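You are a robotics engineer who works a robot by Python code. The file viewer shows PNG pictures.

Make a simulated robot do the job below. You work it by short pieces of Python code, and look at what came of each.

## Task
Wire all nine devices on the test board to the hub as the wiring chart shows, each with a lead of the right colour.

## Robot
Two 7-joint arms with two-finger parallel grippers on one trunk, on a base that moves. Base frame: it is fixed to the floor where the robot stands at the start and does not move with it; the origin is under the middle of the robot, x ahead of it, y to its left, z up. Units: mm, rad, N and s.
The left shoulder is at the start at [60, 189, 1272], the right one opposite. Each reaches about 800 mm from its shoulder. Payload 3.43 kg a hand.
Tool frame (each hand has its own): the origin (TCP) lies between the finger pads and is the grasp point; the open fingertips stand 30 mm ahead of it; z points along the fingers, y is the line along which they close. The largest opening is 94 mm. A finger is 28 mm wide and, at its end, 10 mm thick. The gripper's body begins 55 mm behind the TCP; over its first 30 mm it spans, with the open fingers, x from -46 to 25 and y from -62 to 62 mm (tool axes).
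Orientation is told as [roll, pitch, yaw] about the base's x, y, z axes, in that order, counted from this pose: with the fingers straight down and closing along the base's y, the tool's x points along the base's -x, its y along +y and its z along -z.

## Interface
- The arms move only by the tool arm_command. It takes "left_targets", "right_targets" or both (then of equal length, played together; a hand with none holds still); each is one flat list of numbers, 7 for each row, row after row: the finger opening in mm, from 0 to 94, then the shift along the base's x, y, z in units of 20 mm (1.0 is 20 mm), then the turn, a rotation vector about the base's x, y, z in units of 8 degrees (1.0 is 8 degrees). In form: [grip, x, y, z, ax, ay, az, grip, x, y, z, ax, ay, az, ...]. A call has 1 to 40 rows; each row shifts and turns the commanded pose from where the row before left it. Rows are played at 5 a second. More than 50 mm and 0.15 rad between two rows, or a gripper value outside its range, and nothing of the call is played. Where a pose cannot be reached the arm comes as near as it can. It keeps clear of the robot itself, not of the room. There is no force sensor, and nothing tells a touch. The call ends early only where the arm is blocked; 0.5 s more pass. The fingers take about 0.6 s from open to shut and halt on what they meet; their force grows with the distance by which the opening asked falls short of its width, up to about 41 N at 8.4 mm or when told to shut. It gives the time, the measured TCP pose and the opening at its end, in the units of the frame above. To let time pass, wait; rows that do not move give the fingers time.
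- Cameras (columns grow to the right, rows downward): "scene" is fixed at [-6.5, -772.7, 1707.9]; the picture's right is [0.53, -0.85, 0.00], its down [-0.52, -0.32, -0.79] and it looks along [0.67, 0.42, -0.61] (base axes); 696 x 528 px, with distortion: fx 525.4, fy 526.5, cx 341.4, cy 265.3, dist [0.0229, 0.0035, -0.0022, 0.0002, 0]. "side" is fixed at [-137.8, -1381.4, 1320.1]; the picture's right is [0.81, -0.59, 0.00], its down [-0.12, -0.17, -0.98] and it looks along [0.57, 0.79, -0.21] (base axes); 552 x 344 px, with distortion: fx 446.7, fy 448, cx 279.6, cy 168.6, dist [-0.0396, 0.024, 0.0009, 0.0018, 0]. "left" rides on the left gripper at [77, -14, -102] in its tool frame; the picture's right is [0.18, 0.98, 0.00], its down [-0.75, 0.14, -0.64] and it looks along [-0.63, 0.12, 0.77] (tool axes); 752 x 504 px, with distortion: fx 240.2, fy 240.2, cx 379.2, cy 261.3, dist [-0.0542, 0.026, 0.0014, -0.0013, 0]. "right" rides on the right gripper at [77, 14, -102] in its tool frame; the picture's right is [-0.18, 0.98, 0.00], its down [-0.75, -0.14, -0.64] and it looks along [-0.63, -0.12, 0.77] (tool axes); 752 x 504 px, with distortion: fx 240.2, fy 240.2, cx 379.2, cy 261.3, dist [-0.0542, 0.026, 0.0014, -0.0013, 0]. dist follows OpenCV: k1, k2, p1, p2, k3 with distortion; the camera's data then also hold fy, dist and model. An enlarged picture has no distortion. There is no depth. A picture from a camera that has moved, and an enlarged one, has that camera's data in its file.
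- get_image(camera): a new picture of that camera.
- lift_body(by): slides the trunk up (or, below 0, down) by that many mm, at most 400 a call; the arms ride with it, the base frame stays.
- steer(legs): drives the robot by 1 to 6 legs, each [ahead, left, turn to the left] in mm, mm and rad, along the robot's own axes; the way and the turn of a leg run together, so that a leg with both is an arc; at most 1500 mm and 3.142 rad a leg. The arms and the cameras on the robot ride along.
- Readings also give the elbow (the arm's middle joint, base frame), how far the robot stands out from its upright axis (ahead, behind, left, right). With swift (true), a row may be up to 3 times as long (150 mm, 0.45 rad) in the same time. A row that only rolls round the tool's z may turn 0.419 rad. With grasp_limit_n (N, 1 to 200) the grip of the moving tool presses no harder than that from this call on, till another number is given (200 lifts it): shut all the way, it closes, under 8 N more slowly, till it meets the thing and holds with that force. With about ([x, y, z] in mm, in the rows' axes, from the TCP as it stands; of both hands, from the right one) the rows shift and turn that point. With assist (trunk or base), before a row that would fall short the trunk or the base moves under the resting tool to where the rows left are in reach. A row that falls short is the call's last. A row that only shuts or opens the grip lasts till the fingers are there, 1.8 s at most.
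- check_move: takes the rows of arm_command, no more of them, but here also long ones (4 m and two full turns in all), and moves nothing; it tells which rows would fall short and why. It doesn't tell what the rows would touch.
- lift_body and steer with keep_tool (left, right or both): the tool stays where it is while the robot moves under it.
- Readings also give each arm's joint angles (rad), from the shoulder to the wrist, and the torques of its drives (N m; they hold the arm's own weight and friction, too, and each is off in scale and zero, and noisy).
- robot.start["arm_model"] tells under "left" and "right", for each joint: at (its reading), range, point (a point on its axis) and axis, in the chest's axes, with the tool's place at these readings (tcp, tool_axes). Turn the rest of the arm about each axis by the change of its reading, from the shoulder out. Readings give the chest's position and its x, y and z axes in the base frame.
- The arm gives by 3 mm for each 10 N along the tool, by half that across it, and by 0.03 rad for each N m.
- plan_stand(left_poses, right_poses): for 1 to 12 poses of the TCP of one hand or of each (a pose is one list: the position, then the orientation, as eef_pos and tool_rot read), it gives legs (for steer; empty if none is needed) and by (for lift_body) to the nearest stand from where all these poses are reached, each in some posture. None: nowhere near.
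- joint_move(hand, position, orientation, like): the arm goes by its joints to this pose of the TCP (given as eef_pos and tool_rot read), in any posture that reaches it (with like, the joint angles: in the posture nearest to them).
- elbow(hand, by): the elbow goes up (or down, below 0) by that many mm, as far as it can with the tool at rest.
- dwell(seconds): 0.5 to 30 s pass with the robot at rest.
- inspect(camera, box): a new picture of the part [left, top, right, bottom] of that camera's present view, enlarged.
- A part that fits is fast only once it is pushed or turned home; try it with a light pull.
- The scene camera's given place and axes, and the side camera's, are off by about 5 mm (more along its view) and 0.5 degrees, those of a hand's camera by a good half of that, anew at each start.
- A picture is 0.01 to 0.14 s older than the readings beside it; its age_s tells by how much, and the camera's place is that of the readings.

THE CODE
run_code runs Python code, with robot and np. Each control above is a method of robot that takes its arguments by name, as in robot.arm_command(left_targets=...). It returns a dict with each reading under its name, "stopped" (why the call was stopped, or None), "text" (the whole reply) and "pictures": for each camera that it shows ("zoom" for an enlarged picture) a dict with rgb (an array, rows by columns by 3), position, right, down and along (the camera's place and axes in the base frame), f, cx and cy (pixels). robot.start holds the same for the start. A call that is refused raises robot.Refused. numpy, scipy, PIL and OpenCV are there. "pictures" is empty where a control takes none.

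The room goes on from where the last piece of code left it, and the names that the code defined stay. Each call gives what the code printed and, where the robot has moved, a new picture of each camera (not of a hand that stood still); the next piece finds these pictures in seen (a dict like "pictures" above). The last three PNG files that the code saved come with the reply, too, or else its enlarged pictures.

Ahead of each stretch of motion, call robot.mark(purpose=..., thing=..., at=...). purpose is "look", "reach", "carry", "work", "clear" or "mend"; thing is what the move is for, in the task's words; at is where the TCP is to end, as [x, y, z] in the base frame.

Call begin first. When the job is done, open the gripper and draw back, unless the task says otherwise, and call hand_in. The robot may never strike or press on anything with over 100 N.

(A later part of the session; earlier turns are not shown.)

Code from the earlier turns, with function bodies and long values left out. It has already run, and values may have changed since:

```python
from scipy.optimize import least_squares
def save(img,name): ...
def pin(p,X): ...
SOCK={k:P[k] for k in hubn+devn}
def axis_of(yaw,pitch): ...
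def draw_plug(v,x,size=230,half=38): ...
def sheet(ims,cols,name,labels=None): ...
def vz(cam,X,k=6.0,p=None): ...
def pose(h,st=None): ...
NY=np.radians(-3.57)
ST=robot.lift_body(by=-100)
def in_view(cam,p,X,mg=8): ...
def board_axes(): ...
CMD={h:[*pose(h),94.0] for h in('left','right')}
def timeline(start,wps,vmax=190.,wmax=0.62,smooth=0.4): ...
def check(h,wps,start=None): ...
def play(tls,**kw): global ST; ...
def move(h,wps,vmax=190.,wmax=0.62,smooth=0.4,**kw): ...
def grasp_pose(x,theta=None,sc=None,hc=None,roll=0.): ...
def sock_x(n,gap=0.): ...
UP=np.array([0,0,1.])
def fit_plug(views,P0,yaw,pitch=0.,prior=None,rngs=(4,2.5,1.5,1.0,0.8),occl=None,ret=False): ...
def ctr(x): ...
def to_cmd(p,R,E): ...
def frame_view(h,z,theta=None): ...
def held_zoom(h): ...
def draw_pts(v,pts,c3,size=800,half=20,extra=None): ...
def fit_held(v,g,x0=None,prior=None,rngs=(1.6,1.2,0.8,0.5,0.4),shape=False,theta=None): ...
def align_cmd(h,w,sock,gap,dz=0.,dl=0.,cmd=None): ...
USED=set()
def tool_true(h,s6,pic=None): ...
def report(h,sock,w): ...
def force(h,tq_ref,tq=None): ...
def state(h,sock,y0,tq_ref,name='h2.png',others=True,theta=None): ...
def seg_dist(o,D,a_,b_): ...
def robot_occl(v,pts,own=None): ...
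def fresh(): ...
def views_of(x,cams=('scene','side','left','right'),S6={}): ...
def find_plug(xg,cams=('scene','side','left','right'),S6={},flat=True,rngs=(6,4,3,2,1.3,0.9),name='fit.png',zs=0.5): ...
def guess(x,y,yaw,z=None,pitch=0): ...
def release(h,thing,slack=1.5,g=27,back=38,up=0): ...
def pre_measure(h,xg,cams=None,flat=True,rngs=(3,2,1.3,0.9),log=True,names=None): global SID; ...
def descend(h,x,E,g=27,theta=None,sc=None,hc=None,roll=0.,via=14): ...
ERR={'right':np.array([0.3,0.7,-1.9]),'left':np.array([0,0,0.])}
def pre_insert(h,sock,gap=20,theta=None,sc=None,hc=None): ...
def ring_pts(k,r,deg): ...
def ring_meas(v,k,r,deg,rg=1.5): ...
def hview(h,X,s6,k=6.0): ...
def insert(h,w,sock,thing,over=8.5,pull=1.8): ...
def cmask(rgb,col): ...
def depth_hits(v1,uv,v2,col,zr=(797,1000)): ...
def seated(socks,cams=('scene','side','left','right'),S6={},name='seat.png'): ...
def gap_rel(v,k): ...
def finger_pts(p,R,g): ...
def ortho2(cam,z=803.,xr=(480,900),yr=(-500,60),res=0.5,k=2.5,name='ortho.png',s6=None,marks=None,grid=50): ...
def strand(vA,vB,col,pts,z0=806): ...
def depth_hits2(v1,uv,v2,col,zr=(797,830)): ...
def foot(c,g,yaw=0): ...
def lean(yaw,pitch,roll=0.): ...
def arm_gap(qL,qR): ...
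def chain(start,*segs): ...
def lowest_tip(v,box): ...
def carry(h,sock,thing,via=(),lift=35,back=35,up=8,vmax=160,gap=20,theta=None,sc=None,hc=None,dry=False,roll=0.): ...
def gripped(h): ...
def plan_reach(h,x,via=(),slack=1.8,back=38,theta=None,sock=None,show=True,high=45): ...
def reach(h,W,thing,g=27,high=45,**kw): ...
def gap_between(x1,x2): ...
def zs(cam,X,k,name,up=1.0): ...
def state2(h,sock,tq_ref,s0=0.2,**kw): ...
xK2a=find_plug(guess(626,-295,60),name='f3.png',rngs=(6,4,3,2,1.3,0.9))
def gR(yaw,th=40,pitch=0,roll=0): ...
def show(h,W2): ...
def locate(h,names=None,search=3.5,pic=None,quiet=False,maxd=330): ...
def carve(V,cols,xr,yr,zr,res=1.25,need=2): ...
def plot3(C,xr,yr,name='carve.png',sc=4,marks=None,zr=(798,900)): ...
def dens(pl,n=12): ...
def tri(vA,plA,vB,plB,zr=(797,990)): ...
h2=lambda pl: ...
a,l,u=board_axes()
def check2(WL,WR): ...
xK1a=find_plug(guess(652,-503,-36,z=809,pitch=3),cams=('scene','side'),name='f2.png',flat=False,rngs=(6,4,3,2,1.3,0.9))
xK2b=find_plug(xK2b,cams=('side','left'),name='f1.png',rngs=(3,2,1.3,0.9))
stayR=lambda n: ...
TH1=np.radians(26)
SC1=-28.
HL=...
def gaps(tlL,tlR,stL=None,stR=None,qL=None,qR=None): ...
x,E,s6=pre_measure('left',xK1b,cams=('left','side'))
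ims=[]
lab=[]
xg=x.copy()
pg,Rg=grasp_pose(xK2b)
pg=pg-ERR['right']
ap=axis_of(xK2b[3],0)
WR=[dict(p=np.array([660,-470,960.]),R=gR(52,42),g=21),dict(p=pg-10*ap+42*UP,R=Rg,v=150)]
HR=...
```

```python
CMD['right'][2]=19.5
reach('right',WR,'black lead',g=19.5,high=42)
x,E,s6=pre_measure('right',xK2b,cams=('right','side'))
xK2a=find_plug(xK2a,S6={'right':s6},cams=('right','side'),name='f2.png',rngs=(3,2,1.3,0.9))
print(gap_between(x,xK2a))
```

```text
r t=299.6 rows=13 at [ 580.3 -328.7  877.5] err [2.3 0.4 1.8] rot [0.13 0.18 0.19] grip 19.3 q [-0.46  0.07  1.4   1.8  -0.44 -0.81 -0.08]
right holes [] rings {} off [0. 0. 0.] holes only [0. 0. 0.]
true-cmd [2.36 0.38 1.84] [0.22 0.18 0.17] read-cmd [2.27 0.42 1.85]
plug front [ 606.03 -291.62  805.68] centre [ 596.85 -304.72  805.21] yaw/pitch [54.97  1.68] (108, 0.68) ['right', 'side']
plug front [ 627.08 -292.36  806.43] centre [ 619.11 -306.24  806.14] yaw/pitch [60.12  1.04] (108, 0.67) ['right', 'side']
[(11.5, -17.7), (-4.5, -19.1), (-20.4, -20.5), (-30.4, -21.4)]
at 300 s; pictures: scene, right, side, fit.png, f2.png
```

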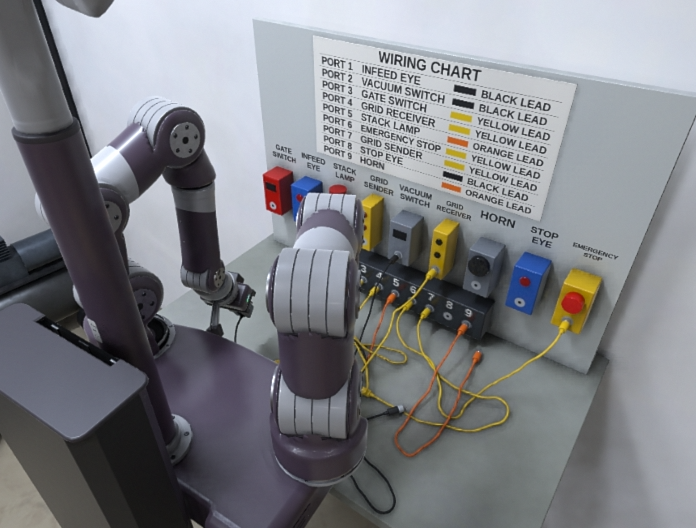

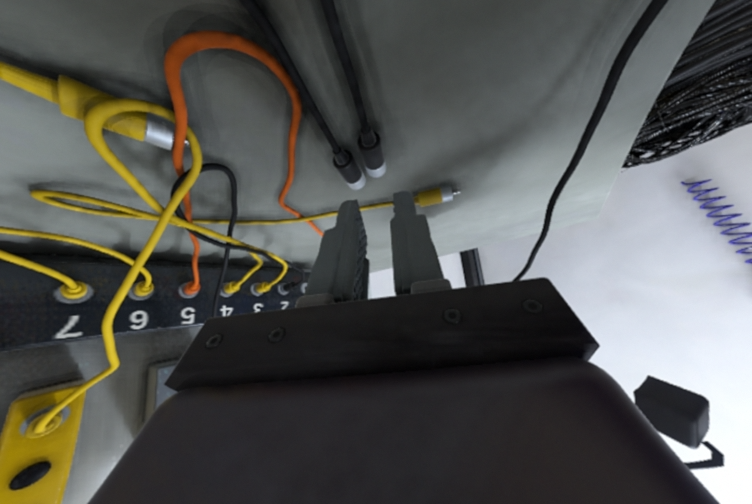

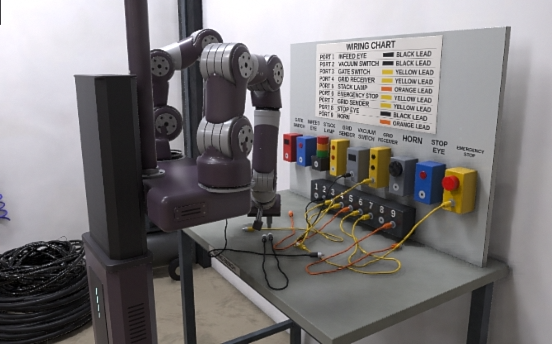

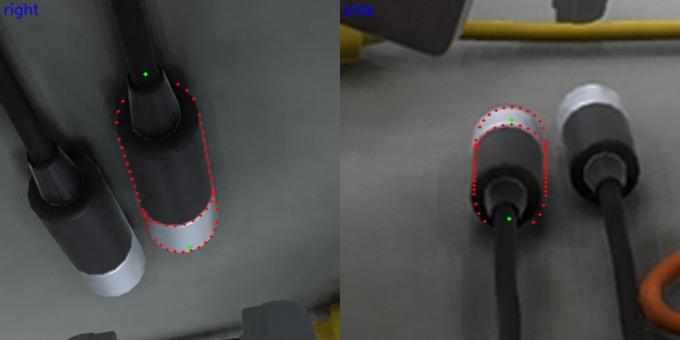

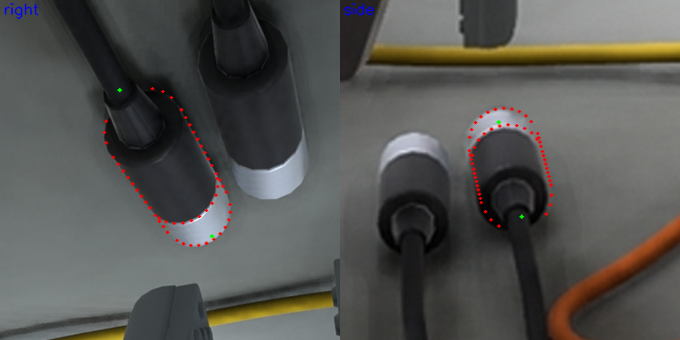

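```python
xg=np.array([605.3,-292.4,806.2,x[3],0]); ap=axis_of(xg[3],0); lp=np.array([-ap[1],ap[0],0])
pg,Rg=to_cmd(*grasp_pose(xg),E); pg=pg+0.6*lp
tl=timeline(CMD['right'],[dict(p=pg-12*ap+14*UP,R=Rg,v=80),dict(p=pg-12*ap+0.8*UP,v=45),dict(t=0.12),dict(p=pg,v=35)],smooth=0.2)+[(pg,Rg,19.5)]
play({'right':tl}); fresh()
save(held_zoom('right')['rgb'],'held.png')
```

```text
r t=301.6 rows=8 at [ 583.  -320.8  833.1] err [ 0.1 -0.5  3. ] rot [-0.04 -0.28 -0.06] grip 18.9 q [-0.5   0.29  1.44  1.62 -0.36 -0.89 -0.13]
at 302 s; pictures: scene, right, side, held.png
```

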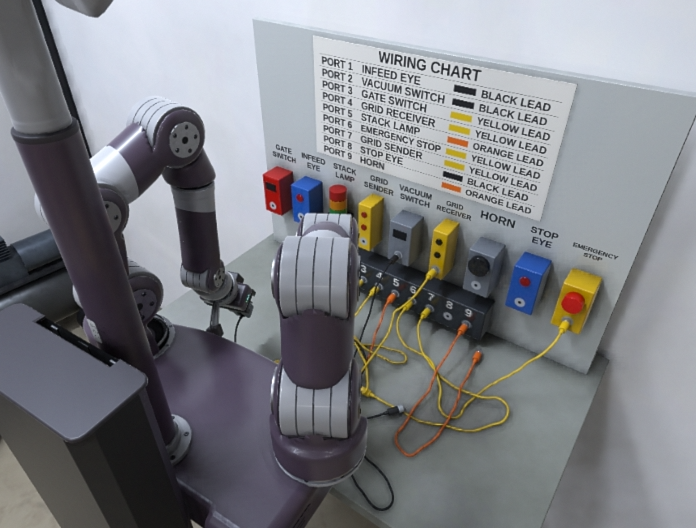

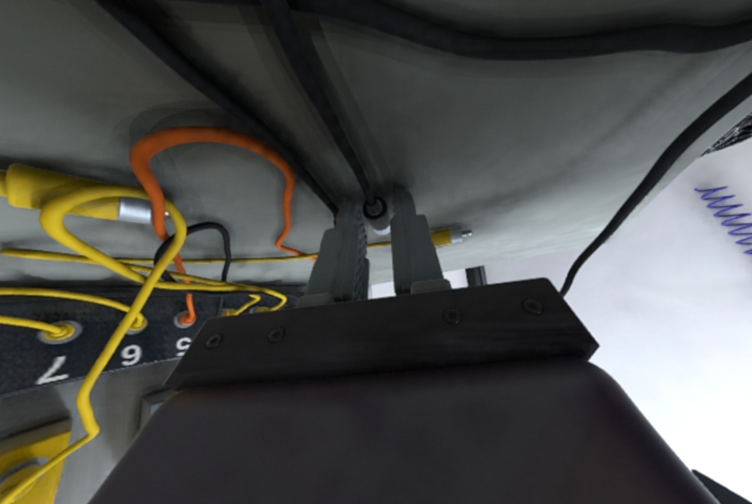

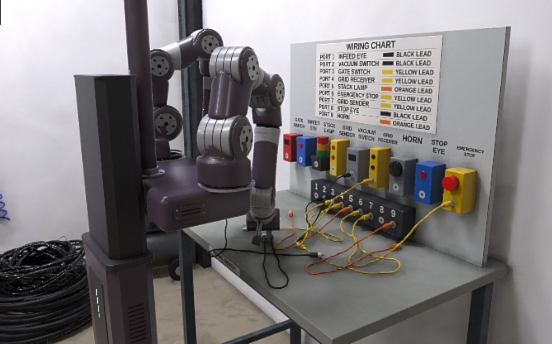

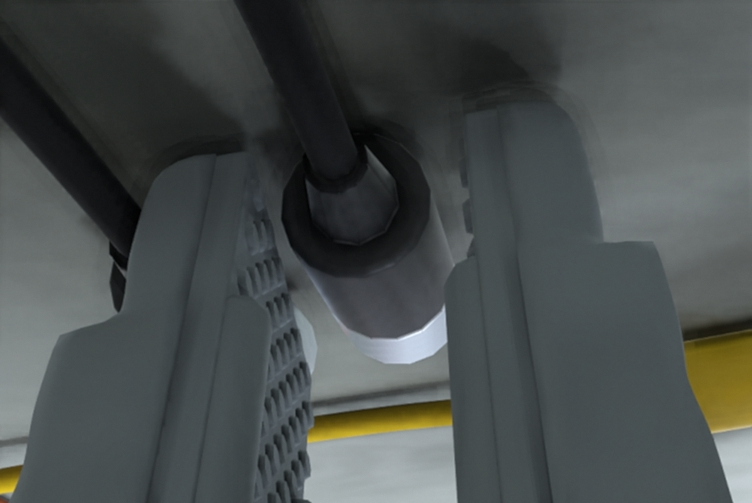

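```python
pt,Rt=pose('right')
V=[hview('right',ctr(xg)+10*ap,np.zeros(6),6.0),vz('side',ctr(xg))]
picL=seen['left']; print(in_view('left',picL,ctr(xg)))
best=None
for ds in(0,4,8,12):
    x2=xg.copy(); x2[:3]+=ds*ap; x2[2]=806.2
    y_,q_=fit_plug(V[:1],x2[:3],x2[3],0,prior=lambda y:np.array([(ctr(y)[2]-806.2)/1.0,y[4]/0.02,(y[3]-xg[3])/0.05]),rngs=(2.5,1.5,1.0,0.7),ret=True)
    print(ds,'->',np.round([(y_[:3]-xg[:3])@ap,(y_[:3]-xg[:3])@lp,y_[2],np.degrees(y_[3]-xg[3]),np.degrees(y_[4])],1),q_)
    if best is None or q_[1]>best[0]: best=(q_[1],y_)
x2=best[1]
sheet([draw_plug(v,x2,600,34) for v in V],2,'f1.png')
```

```text
False
0 -> [  6.4  -1.1 803.   -1.1  -4.8] (49, 0.67)
4 -> [  8.8  -0.2 805.2   1.3   1.6] (52, 0.83)
8 -> [  8.8  -0.2 805.2   1.3   1.6] (52, 0.83)
12 -> [  8.9  -0.2 805.2   1.3   1.6] (52, 0.87)
at 302 s; pictures: f1.png
```

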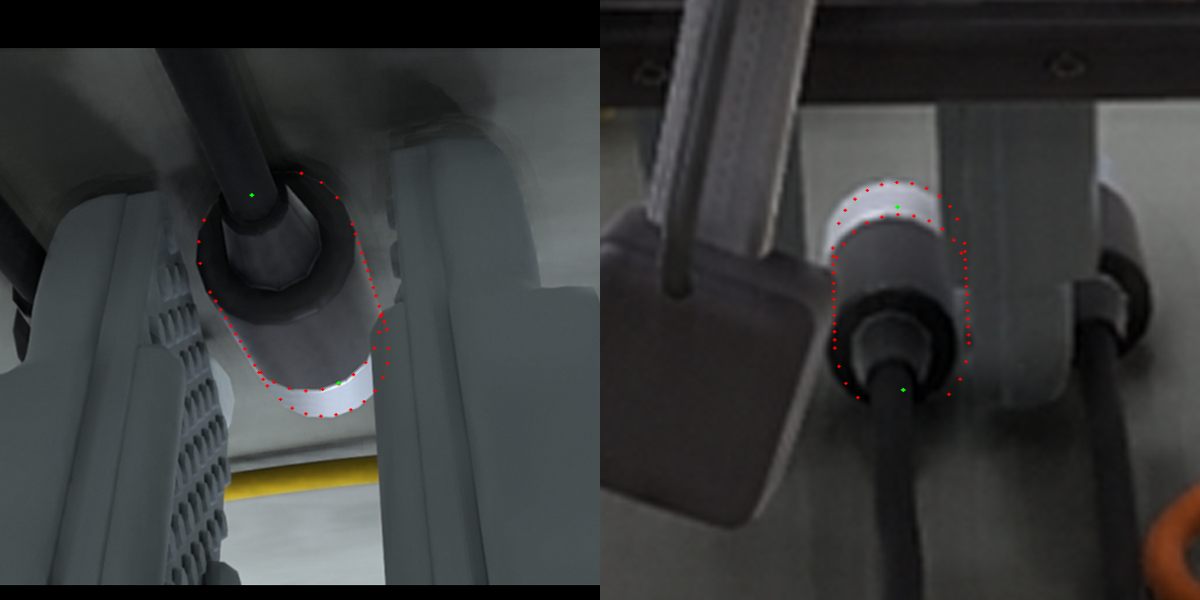

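```python
p0,R_,_=CMD['right']; p1=p0+10.0*ap-0.5*lp-1.3*UP
robot.mark(purpose='reach',thing='black lead',at=[float(v) for v in p1])
play({'right':[(p0,R_,42.),(p0+1*ap,R_,21.),(p0+5.5*ap-0.6*UP,R_,21.),(p1,R_,21.)]}); fresh()
V=[hview('right',ctr(xg)+10*ap,np.zeros(6),6.0),vz('side',ctr(xg)+10*ap)]
def refit(V,x0,dss=(-4,0,4,8),dls=(0,),z0=805.4,show=True):
    a0=axis_of(x0[3],0); l0=np.array([-a0[1],a0[0],0]); best=None
    for ds in dss:
      for dl in dls:
        x_=x0.copy(); x_[:3]+=ds*a0+dl*l0; x_[2]=z0
        y_,q_=fit_plug(V,x_[:3],x_[3],0,prior=lambda y:np.array([(ctr(y)[2]-z0)/1.0,y[4]/0.02,(y[3]-x0[3])/0.06]),rngs=(2.5,1.5,1.0,0.7),ret=True)
        if show: print(ds,dl,'->',np.round([(y_[:3]-x0[:3])@a0,(y_[:3]-x0[:3])@l0,y_[2],np.degrees(y_[3]-x0[3]),np.degrees(y_[4])],1),q_)
        if best is None or q_[1]>best[0]: best=(q_[1],y_)
    return best[1]
x3=refit(V[:1],x2)
d=grasp_pose(np.r_[x3[:3],x3[3],0])[0]-pose('right')[0]; print('hand must move',round(d@ap,1),round(d@lp,1),round(d[2],1))
sheet([draw_plug(v,x3,600,34) for v in V],2,'f1.png')
```

```text
r t=303.1 rows=4 at [ 588.8 -313.8  832. ] err [-0.2 -1.4  3.2] rot [0.03 0.52 0.06] grip 20.9 q [-0.52  0.31  1.41  1.6  -0.37 -0.86 -0.1 ]
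-4 0 -> [ -1.5   0.3 805.3  -0.    0.9] (54, 0.87)
0 0 -> [ -1.4   0.3 805.3  -0.    0.9] (54, 0.87)
4 0 -> [ -1.5   0.3 805.3  -0.    0.9] (54, 0.87)
8 0 -> [  8.7   0.  805.2  -0.9   0.4] (51, 0.71)
hand must move 0.4 -1.9 -0.9
at 303 s; pictures: scene, right, side, f1.png
```

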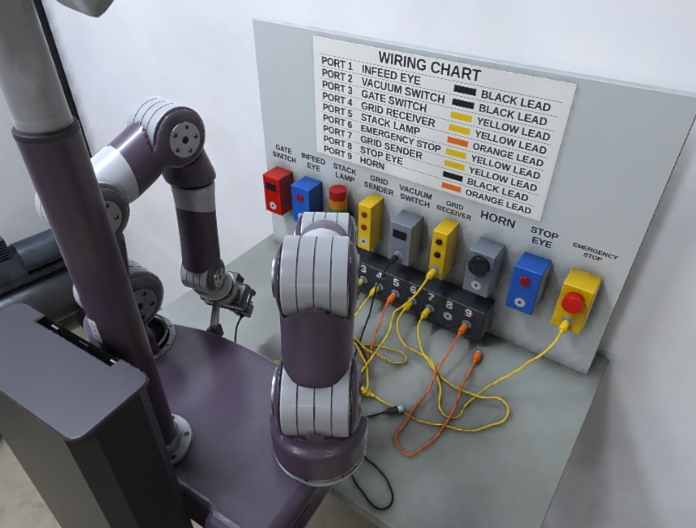

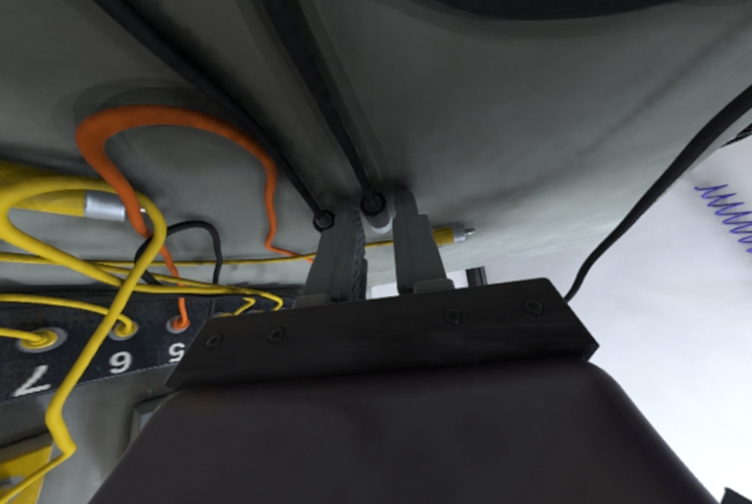

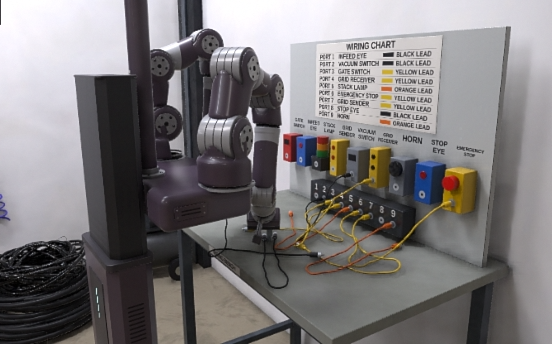

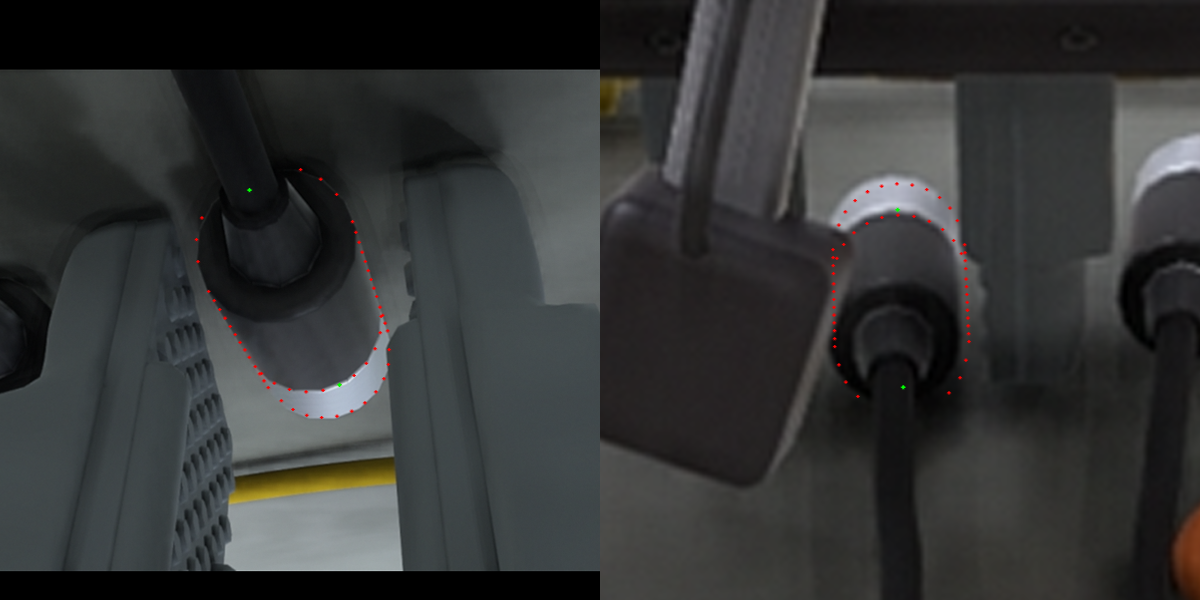

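```python
p0,R_,_=CMD['right']; p1=p0+0.5*ap-1.5*lp-0.6*UP
play({'right':[(p1,R_,21.),(p1,R_,0.)]})
if gripped('right'):
    HR[0]=dict(p=p1+35*UP,R=R_,v=100); print(check('right',HR))
    robot.mark(purpose='carry',thing='black lead to port 8 (lifted off the other black lead first)',at=[float(v) for v in HR[-1]['p']])
    move('right',HR,vmax=160); fresh()
    zs('side',(560,-420,850),3,'s1.png',1.8)
```

```text
r t=303.8 rows=2 at [ 590.3 -313.8  831.6] err [-0.3 -0.9  3.4] rot [0.03 0.52 0.12] grip 13.0 q [-0.51  0.31  1.41  1.6  -0.37 -0.86 -0.1 ]
every row is in reach
r t=307.7 rows=17 at [ 680.8 -660.6  952.9] err [ 0.8 -0.6  2.9] rot [0.16 0.19 0.25] grip 13.0 q [ 0.68  0.16  0.89  1.94 -0.92 -0.6   0.18]
at 308 s; pictures: scene, right, side, s1.png
```

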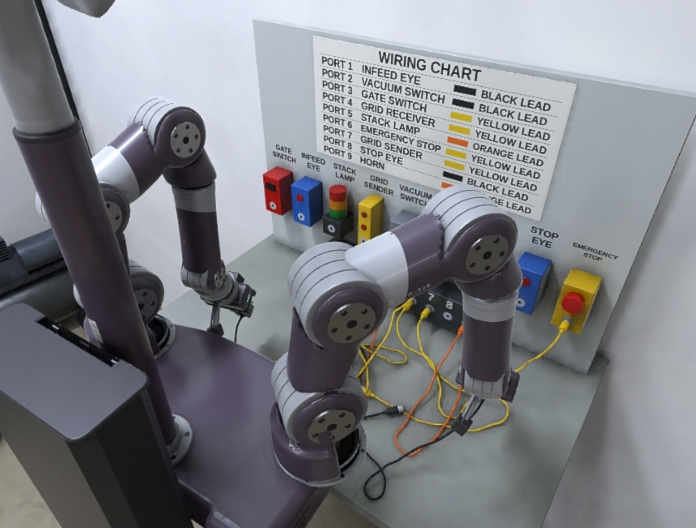

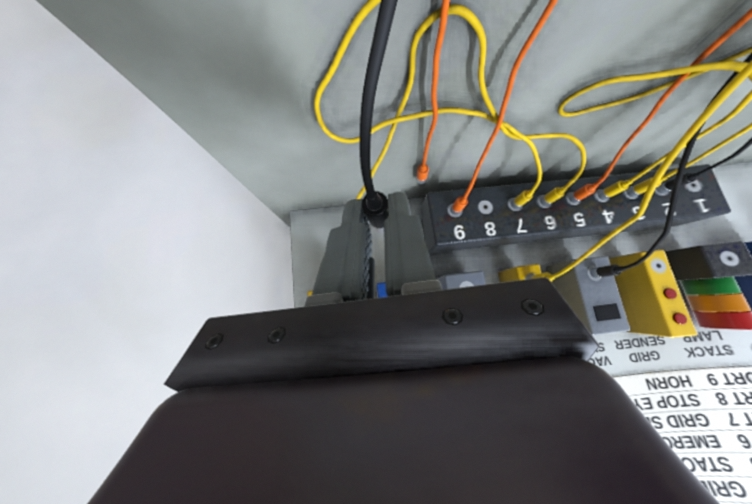

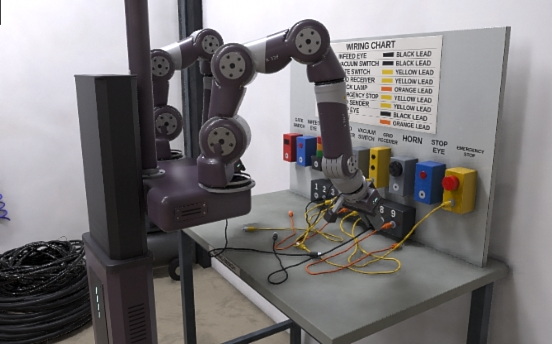

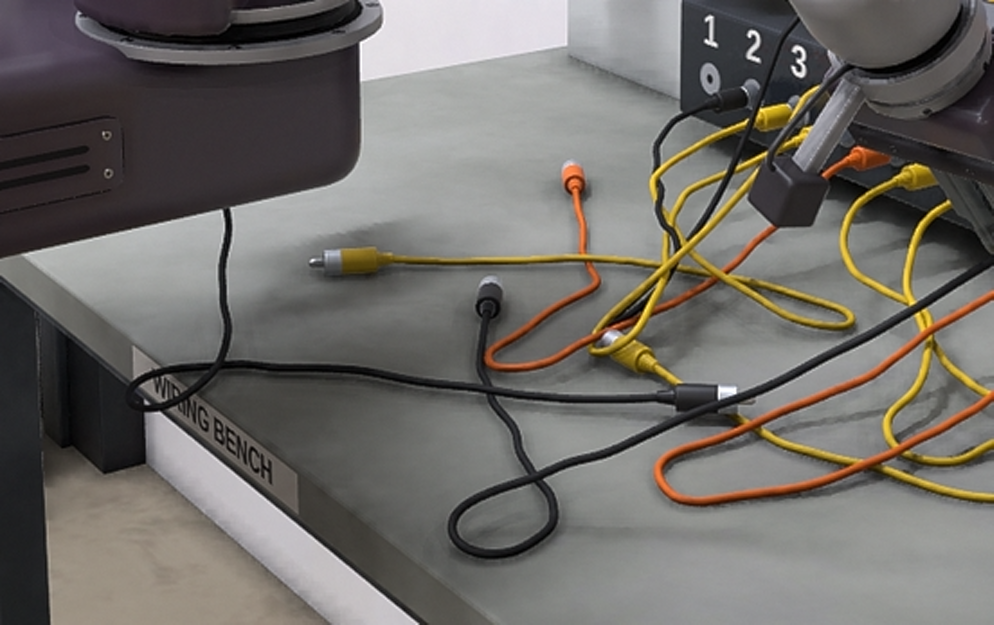

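```python
ERR['left']=np.array([1.0,0.3,0.0])
p1_,R1_=grasp_pose(sock_x('p1',20),TH1,SC1); p1_=p1_-ERR['left']
P1=[dict(p=np.array([740,-128,955.]),R=gR(6,31)),dict(p=p1_-36*a+16*UP,R=R1_),dict(p=p1_,R=R1_,v=90)]
show('left',P1+[dict(p=p1_+29*a,R=R1_)])
robot.mark(purpose='carry',thing='black lead to port 1',at=[float(v) for v in p1_+20*a])
move('left',P1,vmax=150); fresh()
tq0=np.array(ST['left_joint torques'])
zs('side',(680,-300,830),3,'s1.png',1.8)
```

```text
every row is in reach
    [-0.02  0.18  0.83  1.87  0.22 -0.29 -0.11  0.12  0.  ] phi 165
    [-0.04  0.71  0.52  1.5  -0.23 -0.04  0.22  0.03  0.  ] phi 156
    [-0.04  1.08 -0.01  1.64 -0.46 -0.02  0.44  0.07  0.  ] phi 155
    [-0.04  1.24 -0.23  1.6   0.1   0.08 -0.12  0.01  0.  ] phi 149
arm gap [284, 290, 304, 312]
[ 740. -128.  955.] cam [ 624. -154. 1003.] wrist [ 638. -139. 1126.]
[ 846. -156.  896.] cam [ 732. -163.  954.] wrist [ 759. -150. 1076.]
[ 882. -158.  880.] cam [ 767. -165.  938.] wrist [ 795. -153. 1060.]
[ 911. -160.  880.] cam [ 796. -167.  938.] wrist [ 823. -154. 1060.]
l t=311.0 rows=13 at [ 882.5 -157.1  879.8] err [ 0.5  0.8 -0.2] rot [0.47 0.02 0.08] grip 13.1 q [-0.04  0.88  0.37  1.41  0.    0.02 -0.02]
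at 311 s; pictures: scene, left, side, s1.png
```

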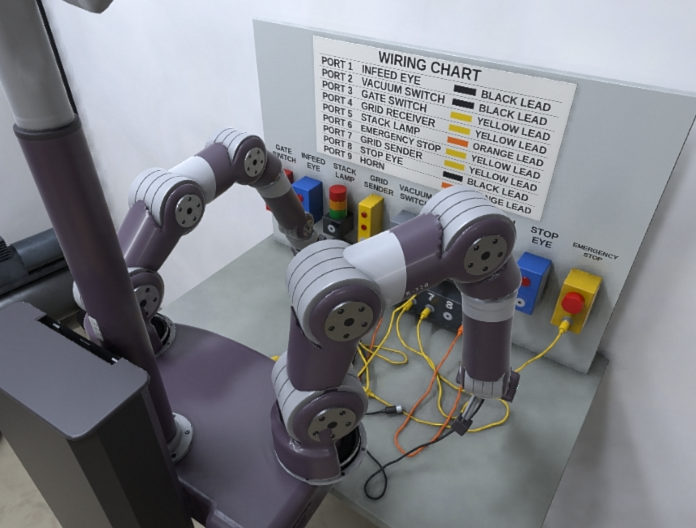

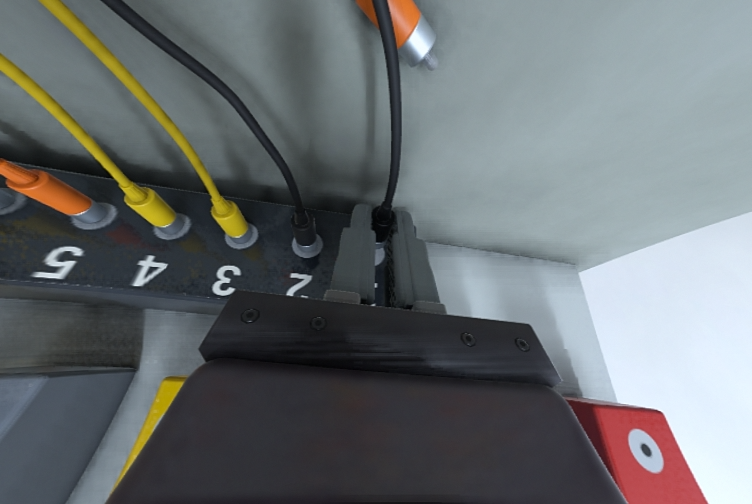

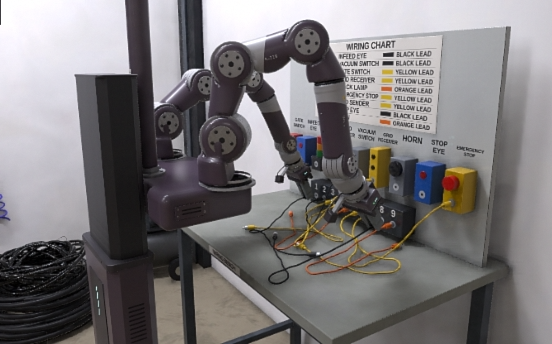

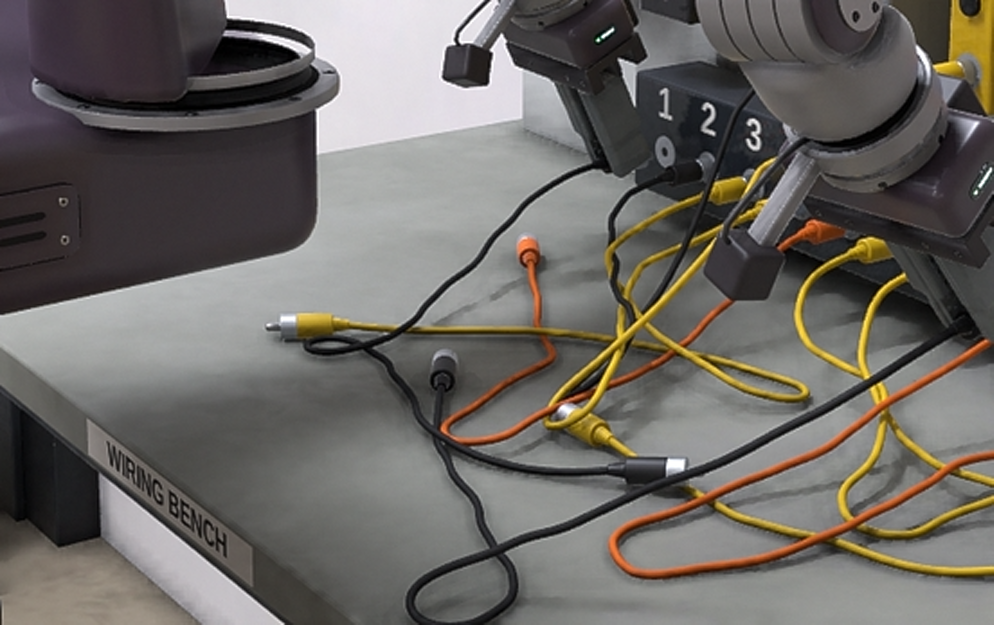

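```python
w,y=state2('left','p1',tq0,s0=2.5,theta=TH1,others=True)
p1c,R1c=align_cmd('left',w,'p1',13); p2c,_=align_cmd('left',w,'p1',0)
show('left',[dict(p=p1c,R=R1c),dict(p=p2c,R=R1c),dict(p=p2c+9.5*a,R=R1c)])
```

```text
inliers 56
left holes [] rings {'p2': (30, 0.09), 'p3': (30, 0.09), 'p4': (31, 0.1), 'p5': (31, 0.06), 'gate': (29, 0.04)} off [-0.28  0.03 -0.73] holes only [0. 0. 0.]
true-cmd a,l,u [-0.02  1.04 -1.17] [ 0.54 -0.06  0.21] F [0. 0. 0.] [-0.8, -15.06, -6.3, -2.77, -0.11, -0.5, 0.02]
in hand [ 2.47  0.32 -3.98] [ 0.43 -5.19] [(11, 10), (9, 9), (15, 12), (15, 12), (11, 9)]
collar gap 21.02  pin lat 1.49 up -5.85  yaw 0.7 pitch -5.2
every row is in reach
    [-0.04  0.63  0.95  0.97  0.36  0.05 -0.39  0.02  0.  ] phi 146
    [-0.04  0.71  0.83  1.01  0.32  0.05 -0.35  0.01  0.  ] phi 146
    [-0.04  0.78  0.73  1.04  0.28  0.06 -0.31  0.01  0.  ] phi 146
arm gap [286, 289, 291]
[ 887. -159.  882.] cam [ 768. -165.  930.] wrist [ 784. -152. 1054.]
[ 900. -160.  882.] cam [ 781. -165.  930.] wrist [ 797. -153. 1054.]
[ 910. -161.  882.] cam [ 790. -166.  930.] wrist [ 806. -153. 1054.]
at 311 s; pictures: scene, side, h2.png
```

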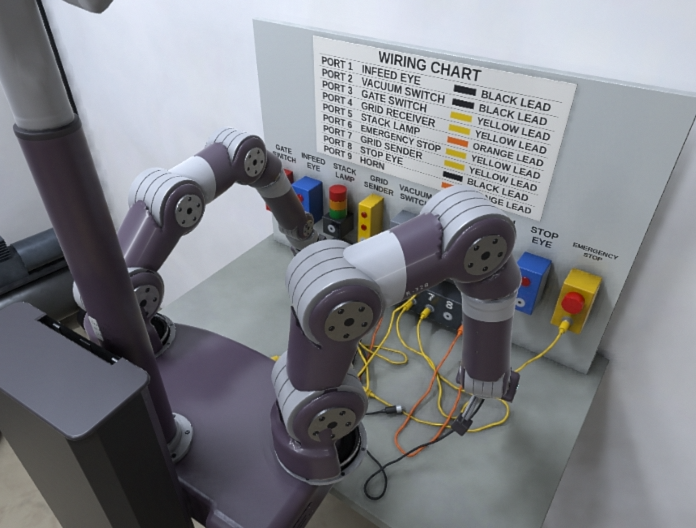

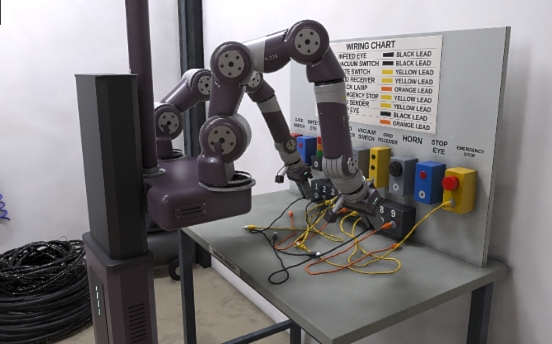

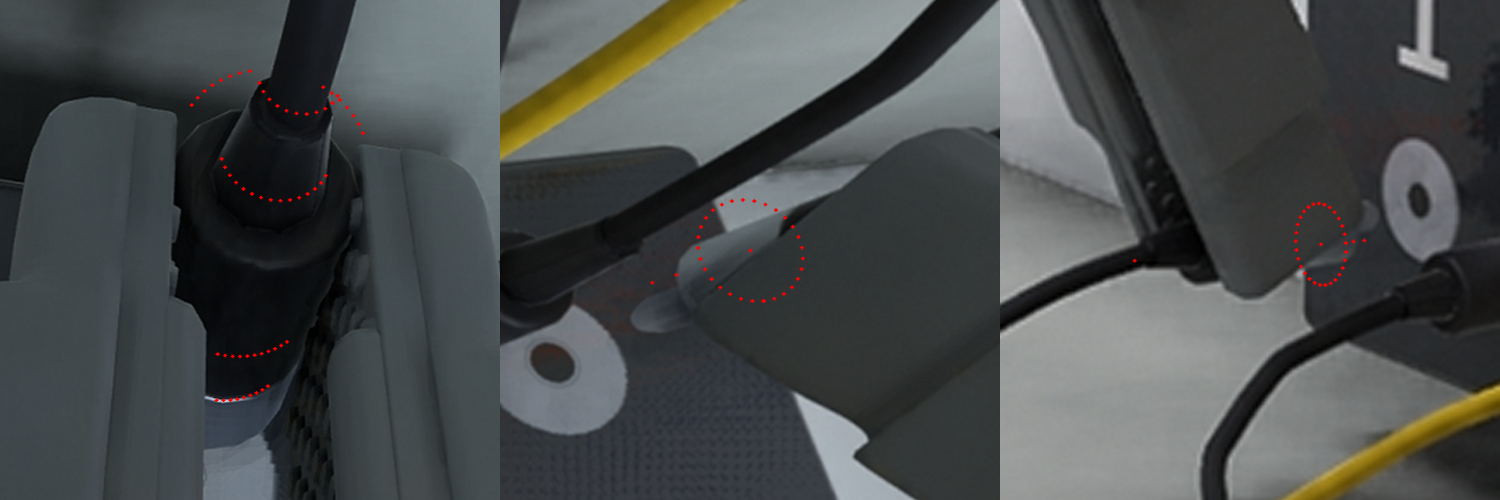

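```python
vf=frame_view('left',held_zoom('left'),TH1)
for s0 in(2.5,4):
  for up_ in(-0.5,0.5,1.5):
    y3,q,pts=fit_held(vf,ST['left_grip_width']/2,np.array([s0,0,up_,0,0]),prior=lambda v:[(v[0]-s0)/0.7,v[4]/0.03],rngs=(1.2,0.8,0.5,0.4),theta=TH1); print(s0,up_,np.round(y3[:3],2),np.round(np.degrees(y3[3:]),1),q)
w,y=state('left','p1',np.array([3,0,0.5,0,0]),tq0,theta=TH1,others=True)
```

```text
2.5 -0.5 [ 1.94 -0.24  1.57] [ 0.  -0.1] [(10, 8), (8, 8), (16, 8), (15, 14), (11, 8)]
2.5 0.5 [ 4.22 -0.12  0.4 ] [-0.  -0.7] [(10, 10), (8, 8), (15, 9), (15, 14), (11, 6)]
2.5 1.5 [ 4.26 -0.11  0.38] [-0.  -0.7] [(10, 10), (8, 8), (16, 10), (15, 14), (11, 6)]
4 -0.5 [ 5.19 -0.1  -0.04] [-0.1 -0.3] [(10, 10), (8, 8), (16, 11), (15, 13), (11, 6)]
4 0.5 [ 5.33 -0.13 -0.08] [-0.2 -0.3] [(10, 10), (8, 8), (15, 11), (15, 13), (11, 7)]
4 1.5 [ 5.33 -0.13 -0.08] [-0.2 -0.3] [(10, 10), (8, 8), (15, 11), (15, 13), (11, 7)]
left holes [] rings {'p2': (30, 0.09), 'p3': (30, 0.09), 'p4': (31, 0.1), 'p5': (31, 0.06), 'gate': (29, 0.04)} off [-0.28  0.03 -0.73] holes only [0. 0. 0.]
true-cmd a,l,u [-0.02  1.04 -1.17] [ 0.54 -0.06  0.21] F [0. 0. 0.] [-0.8, -15.06, -6.3, -2.77, -0.11, -0.5, 0.02]
in hand [ 3.47 -0.16  0.75] [ 0.04 -1.02] [(10, 9), (8, 8), (16, 9), (15, 13), (11, 6)]
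collar gap 20.02  pin lat 0.91 up -0.55  yaw 0.3 pitch -1.0
at 311 s; pictures: h2.png
```

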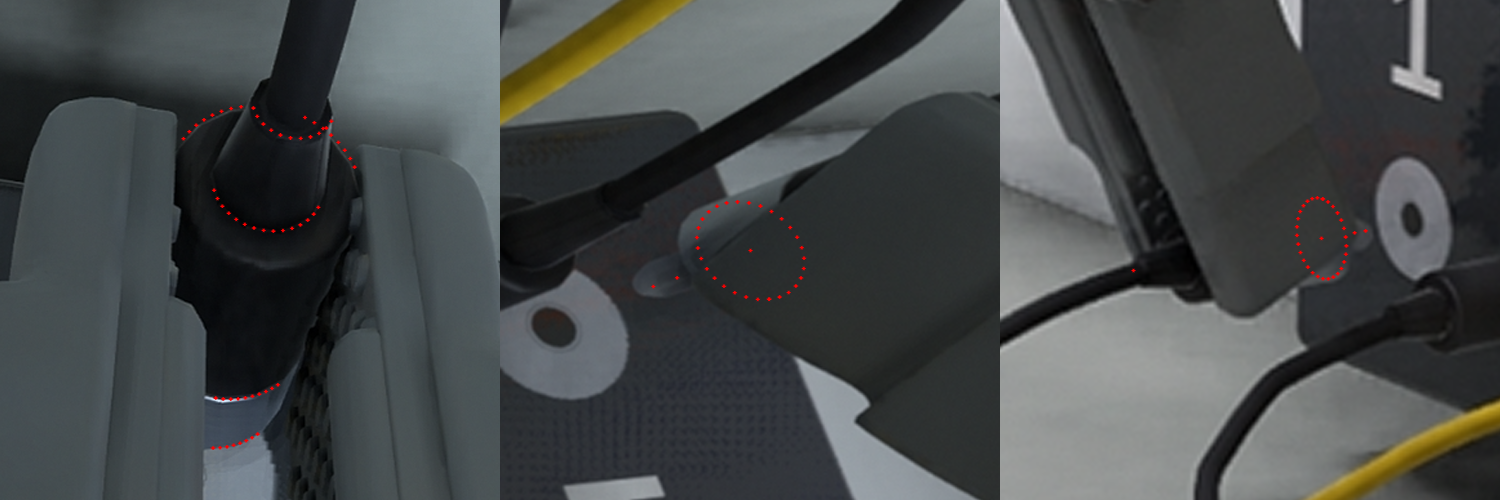

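```python
def reg_view(v,k,hide=None):
    """shift the camera so that the socket's ring falls where the map has it"""
    a,l,u=board_axes(); v=dict(v); deg=np.arange(0,360,6.)
    for rg in(3.0,2.0,1.2,0.7):
        pts,_=ring_pts(k,11.1,deg); d,g_,tg,nr,sc_=ring_meas(v,k,11.1,deg,rg); ok=(g_>1.2)&~robot_occl(v,pts,own=v.get('cam'))
        s=least_squares(lambda y:((pin(v,pts+y[0]*v['right']+y[1]*v['down'])-tg)*nr).sum(1)[ok]/sc_/0.15,np.zeros(2),loss='cauchy')
        v['position']=v['position']-s.x[0]*v['right']-s.x[1]*v['down']
    return v
fresh(); sR,O=locate('right')
vr=hview('right',w[:3]+8*a,sR,6.0); vr['cam']='right'; vs=vz('side',w[:3]+8*a); vs['cam']='side'
vr=reg_view(vr,'p1'); vs=reg_view(vs,'p1')
def pin_outline(w_,v):
    aa=axis_of(w_[3],w_[4]); n=np.cross(aa,v['position']-w_[:3]); n/=np.linalg.norm(n); m=np.cross(n,aa); t=np.linspace(0,2*np.pi,24,endpoint=False)
    return np.r_[[w_[:3]+s_*aa+sg*2.5*n for s_ in(1,3,5,7) for sg in(1,-1)],[w_[:3]+10*aa],w_[:3]+7.5*(np.outer(np.cos(t),n)+np.outer(np.sin(t),m))]
ims=[draw_pts(v,np.r_[pin_outline(w,v),ring_pts('p1',11.1,np.arange(0,360,15.))[0],SOCK['p1'][None]],w[:3]+10*a,700,22) for v in(vr,vs)]
sheet(ims,2,'f1.png')
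```

```text
right holes ['p1', 'p8', 'stack', 'sender'] rings {} off [0.68 0.62 0.29] holes only [0.63 0.62 0.31]
at 311 s; pictures: f1.png
```

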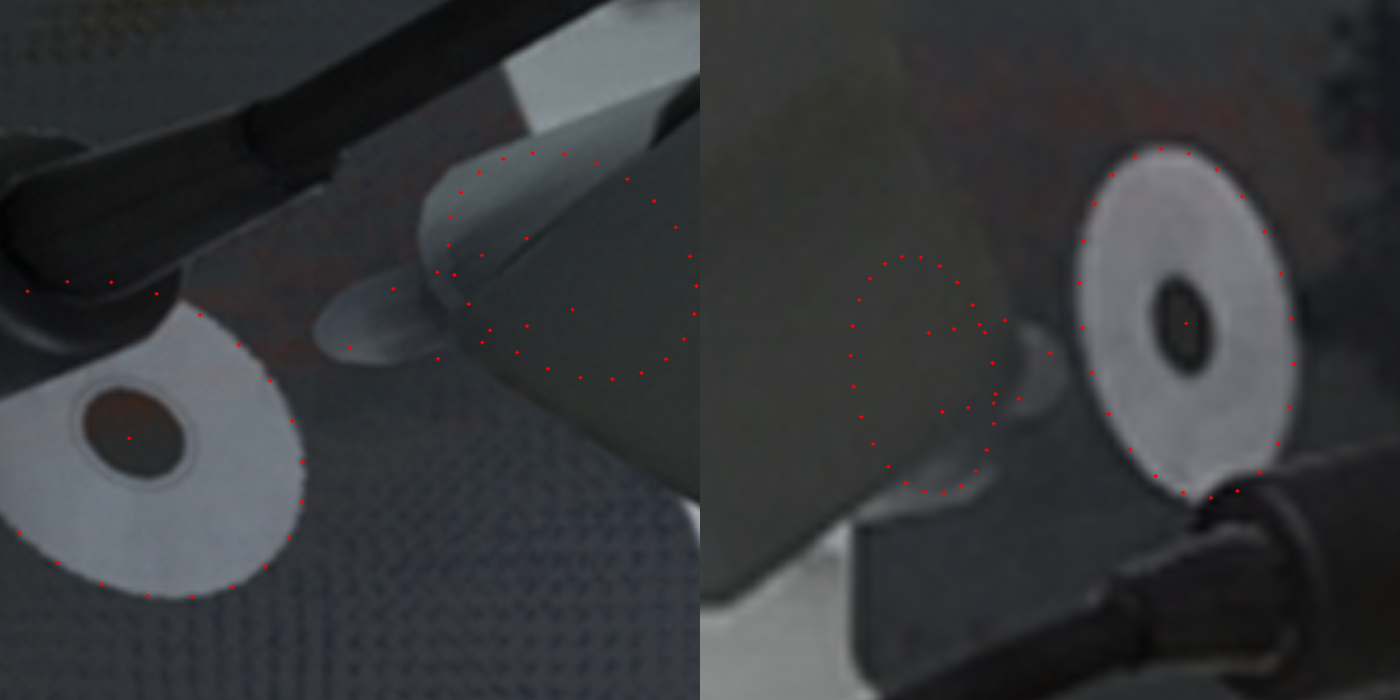

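```python
w=w.copy(); w[:3]+=1.4*a-1.25*UP; w[4]=np.radians(-0.6); report('left','p1',w)
insert('left',w,'p1','black lead into port 1',over=9.5,pull=2.2)
w2,y3=state('left','p1',np.array([5.0,0,-0.2,0,0]),tq0,theta=TH1,others=True)
```

```text
collar gap 18.62  pin lat 0.91 up -1.74  yaw 0.3 pitch -0.6
l t=313.2 rows=10 at [ 900.7 -159.3  880.2] err [ 2.6  0.4 -1.1] rot [-0.03  0.3   0.03] grip 13.2 q [-0.04  0.93  0.35  1.33  0.21  0.06 -0.23]
left holes ['gate'] rings {'p2': (30, 0.09), 'p3': (30, 0.1), 'p4': (31, 0.09), 'p5': (31, 0.09), 'gate': (45, 0.04)} off [-0.66 -0.52 -1.1 ] holes only [ 0.21 -0.04 -0.77]
true-cmd a,l,u [ 2.65  1.32 -1.85] [-0.08  0.09  0.06] F [-1.4 -1.1  3. ] [-1.6, -16.66, -6.62, -2.61, -0.11, -0.5, 0.03]
in hand [ 5.23 -0.13  0.18] [-0.16  0.57] [(10, 10), (8, 8), (16, 14), (15, 12), (11, 6)]
collar gap -0.76  pin lat -0.10 up 0.10  yaw -0.4 pitch 1.1
at 313 s; pictures: scene, left, side, h2.png
```

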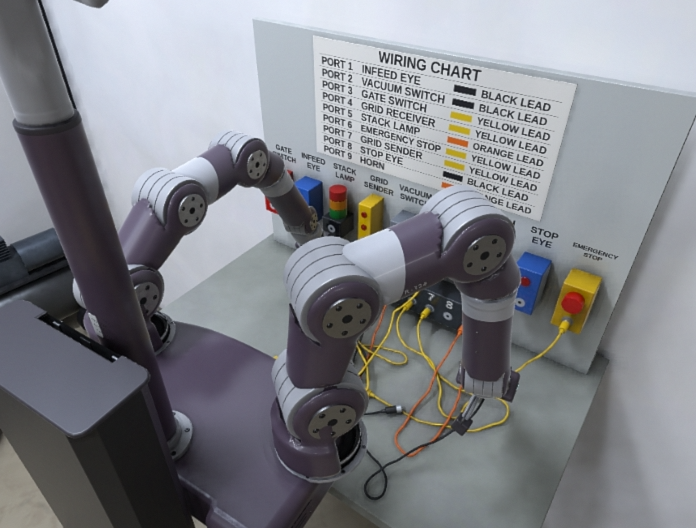

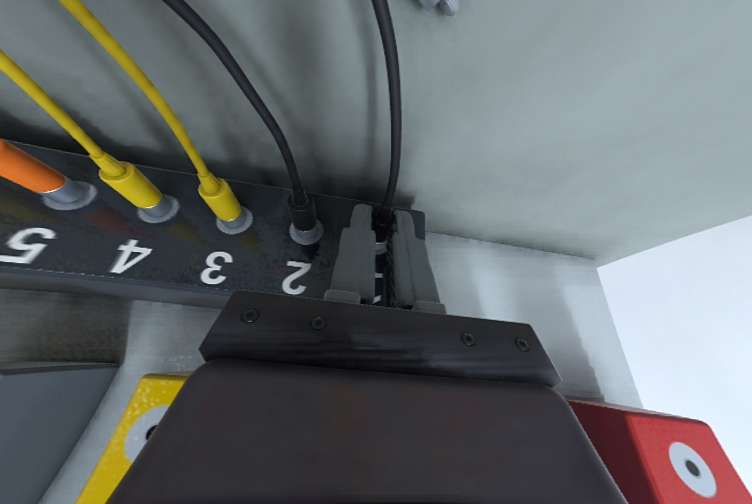

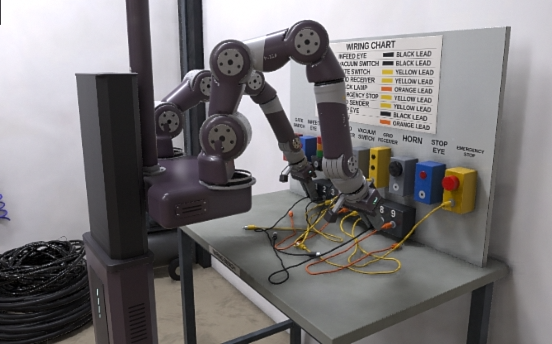

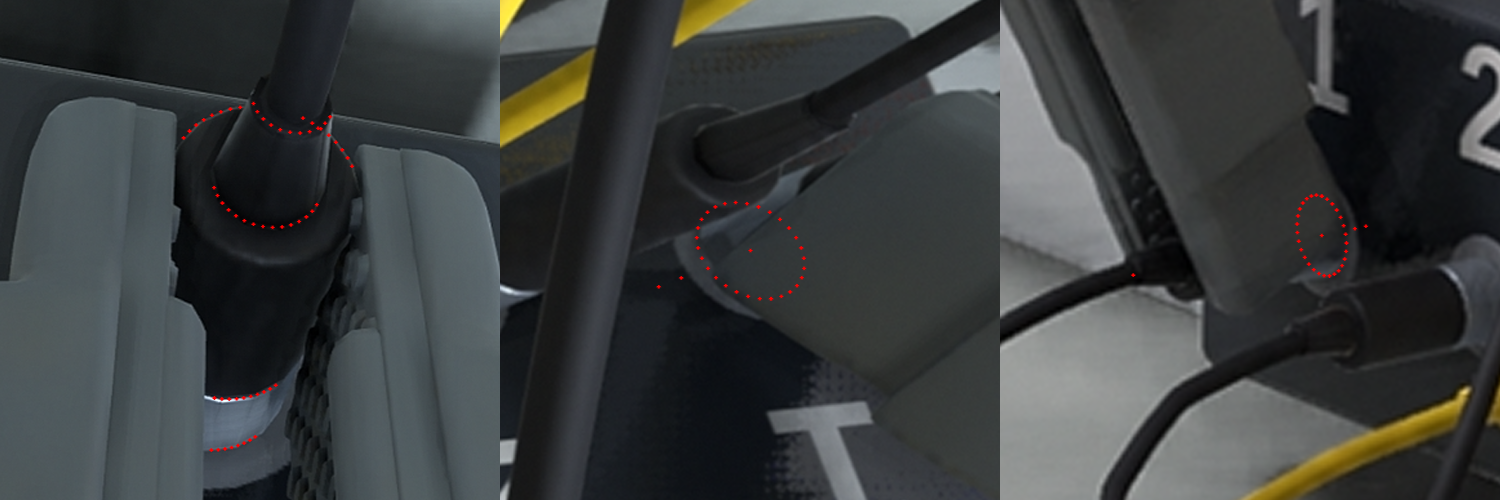

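```python
USED.add('p1')
xK1a=find_plug(xK1a,cams=('scene','side'),name='f2.png',flat=False,rngs=(8,6,4,3,2,1.3,0.9))
zs('side',(610,-360,810),5.5,'s1.png',2.0)
zs('scene',(640,-500,810),6,'s3.png',1.2)
```

```text
plug front [ 645.79 -509.59  809.43] centre [ 635.6  -497.29  808.45] yaw/pitch [-50.39   3.51] (99, 0.85) ['scene', 'side']
at 313 s; pictures: f2.png, s1.png, s3.png
```

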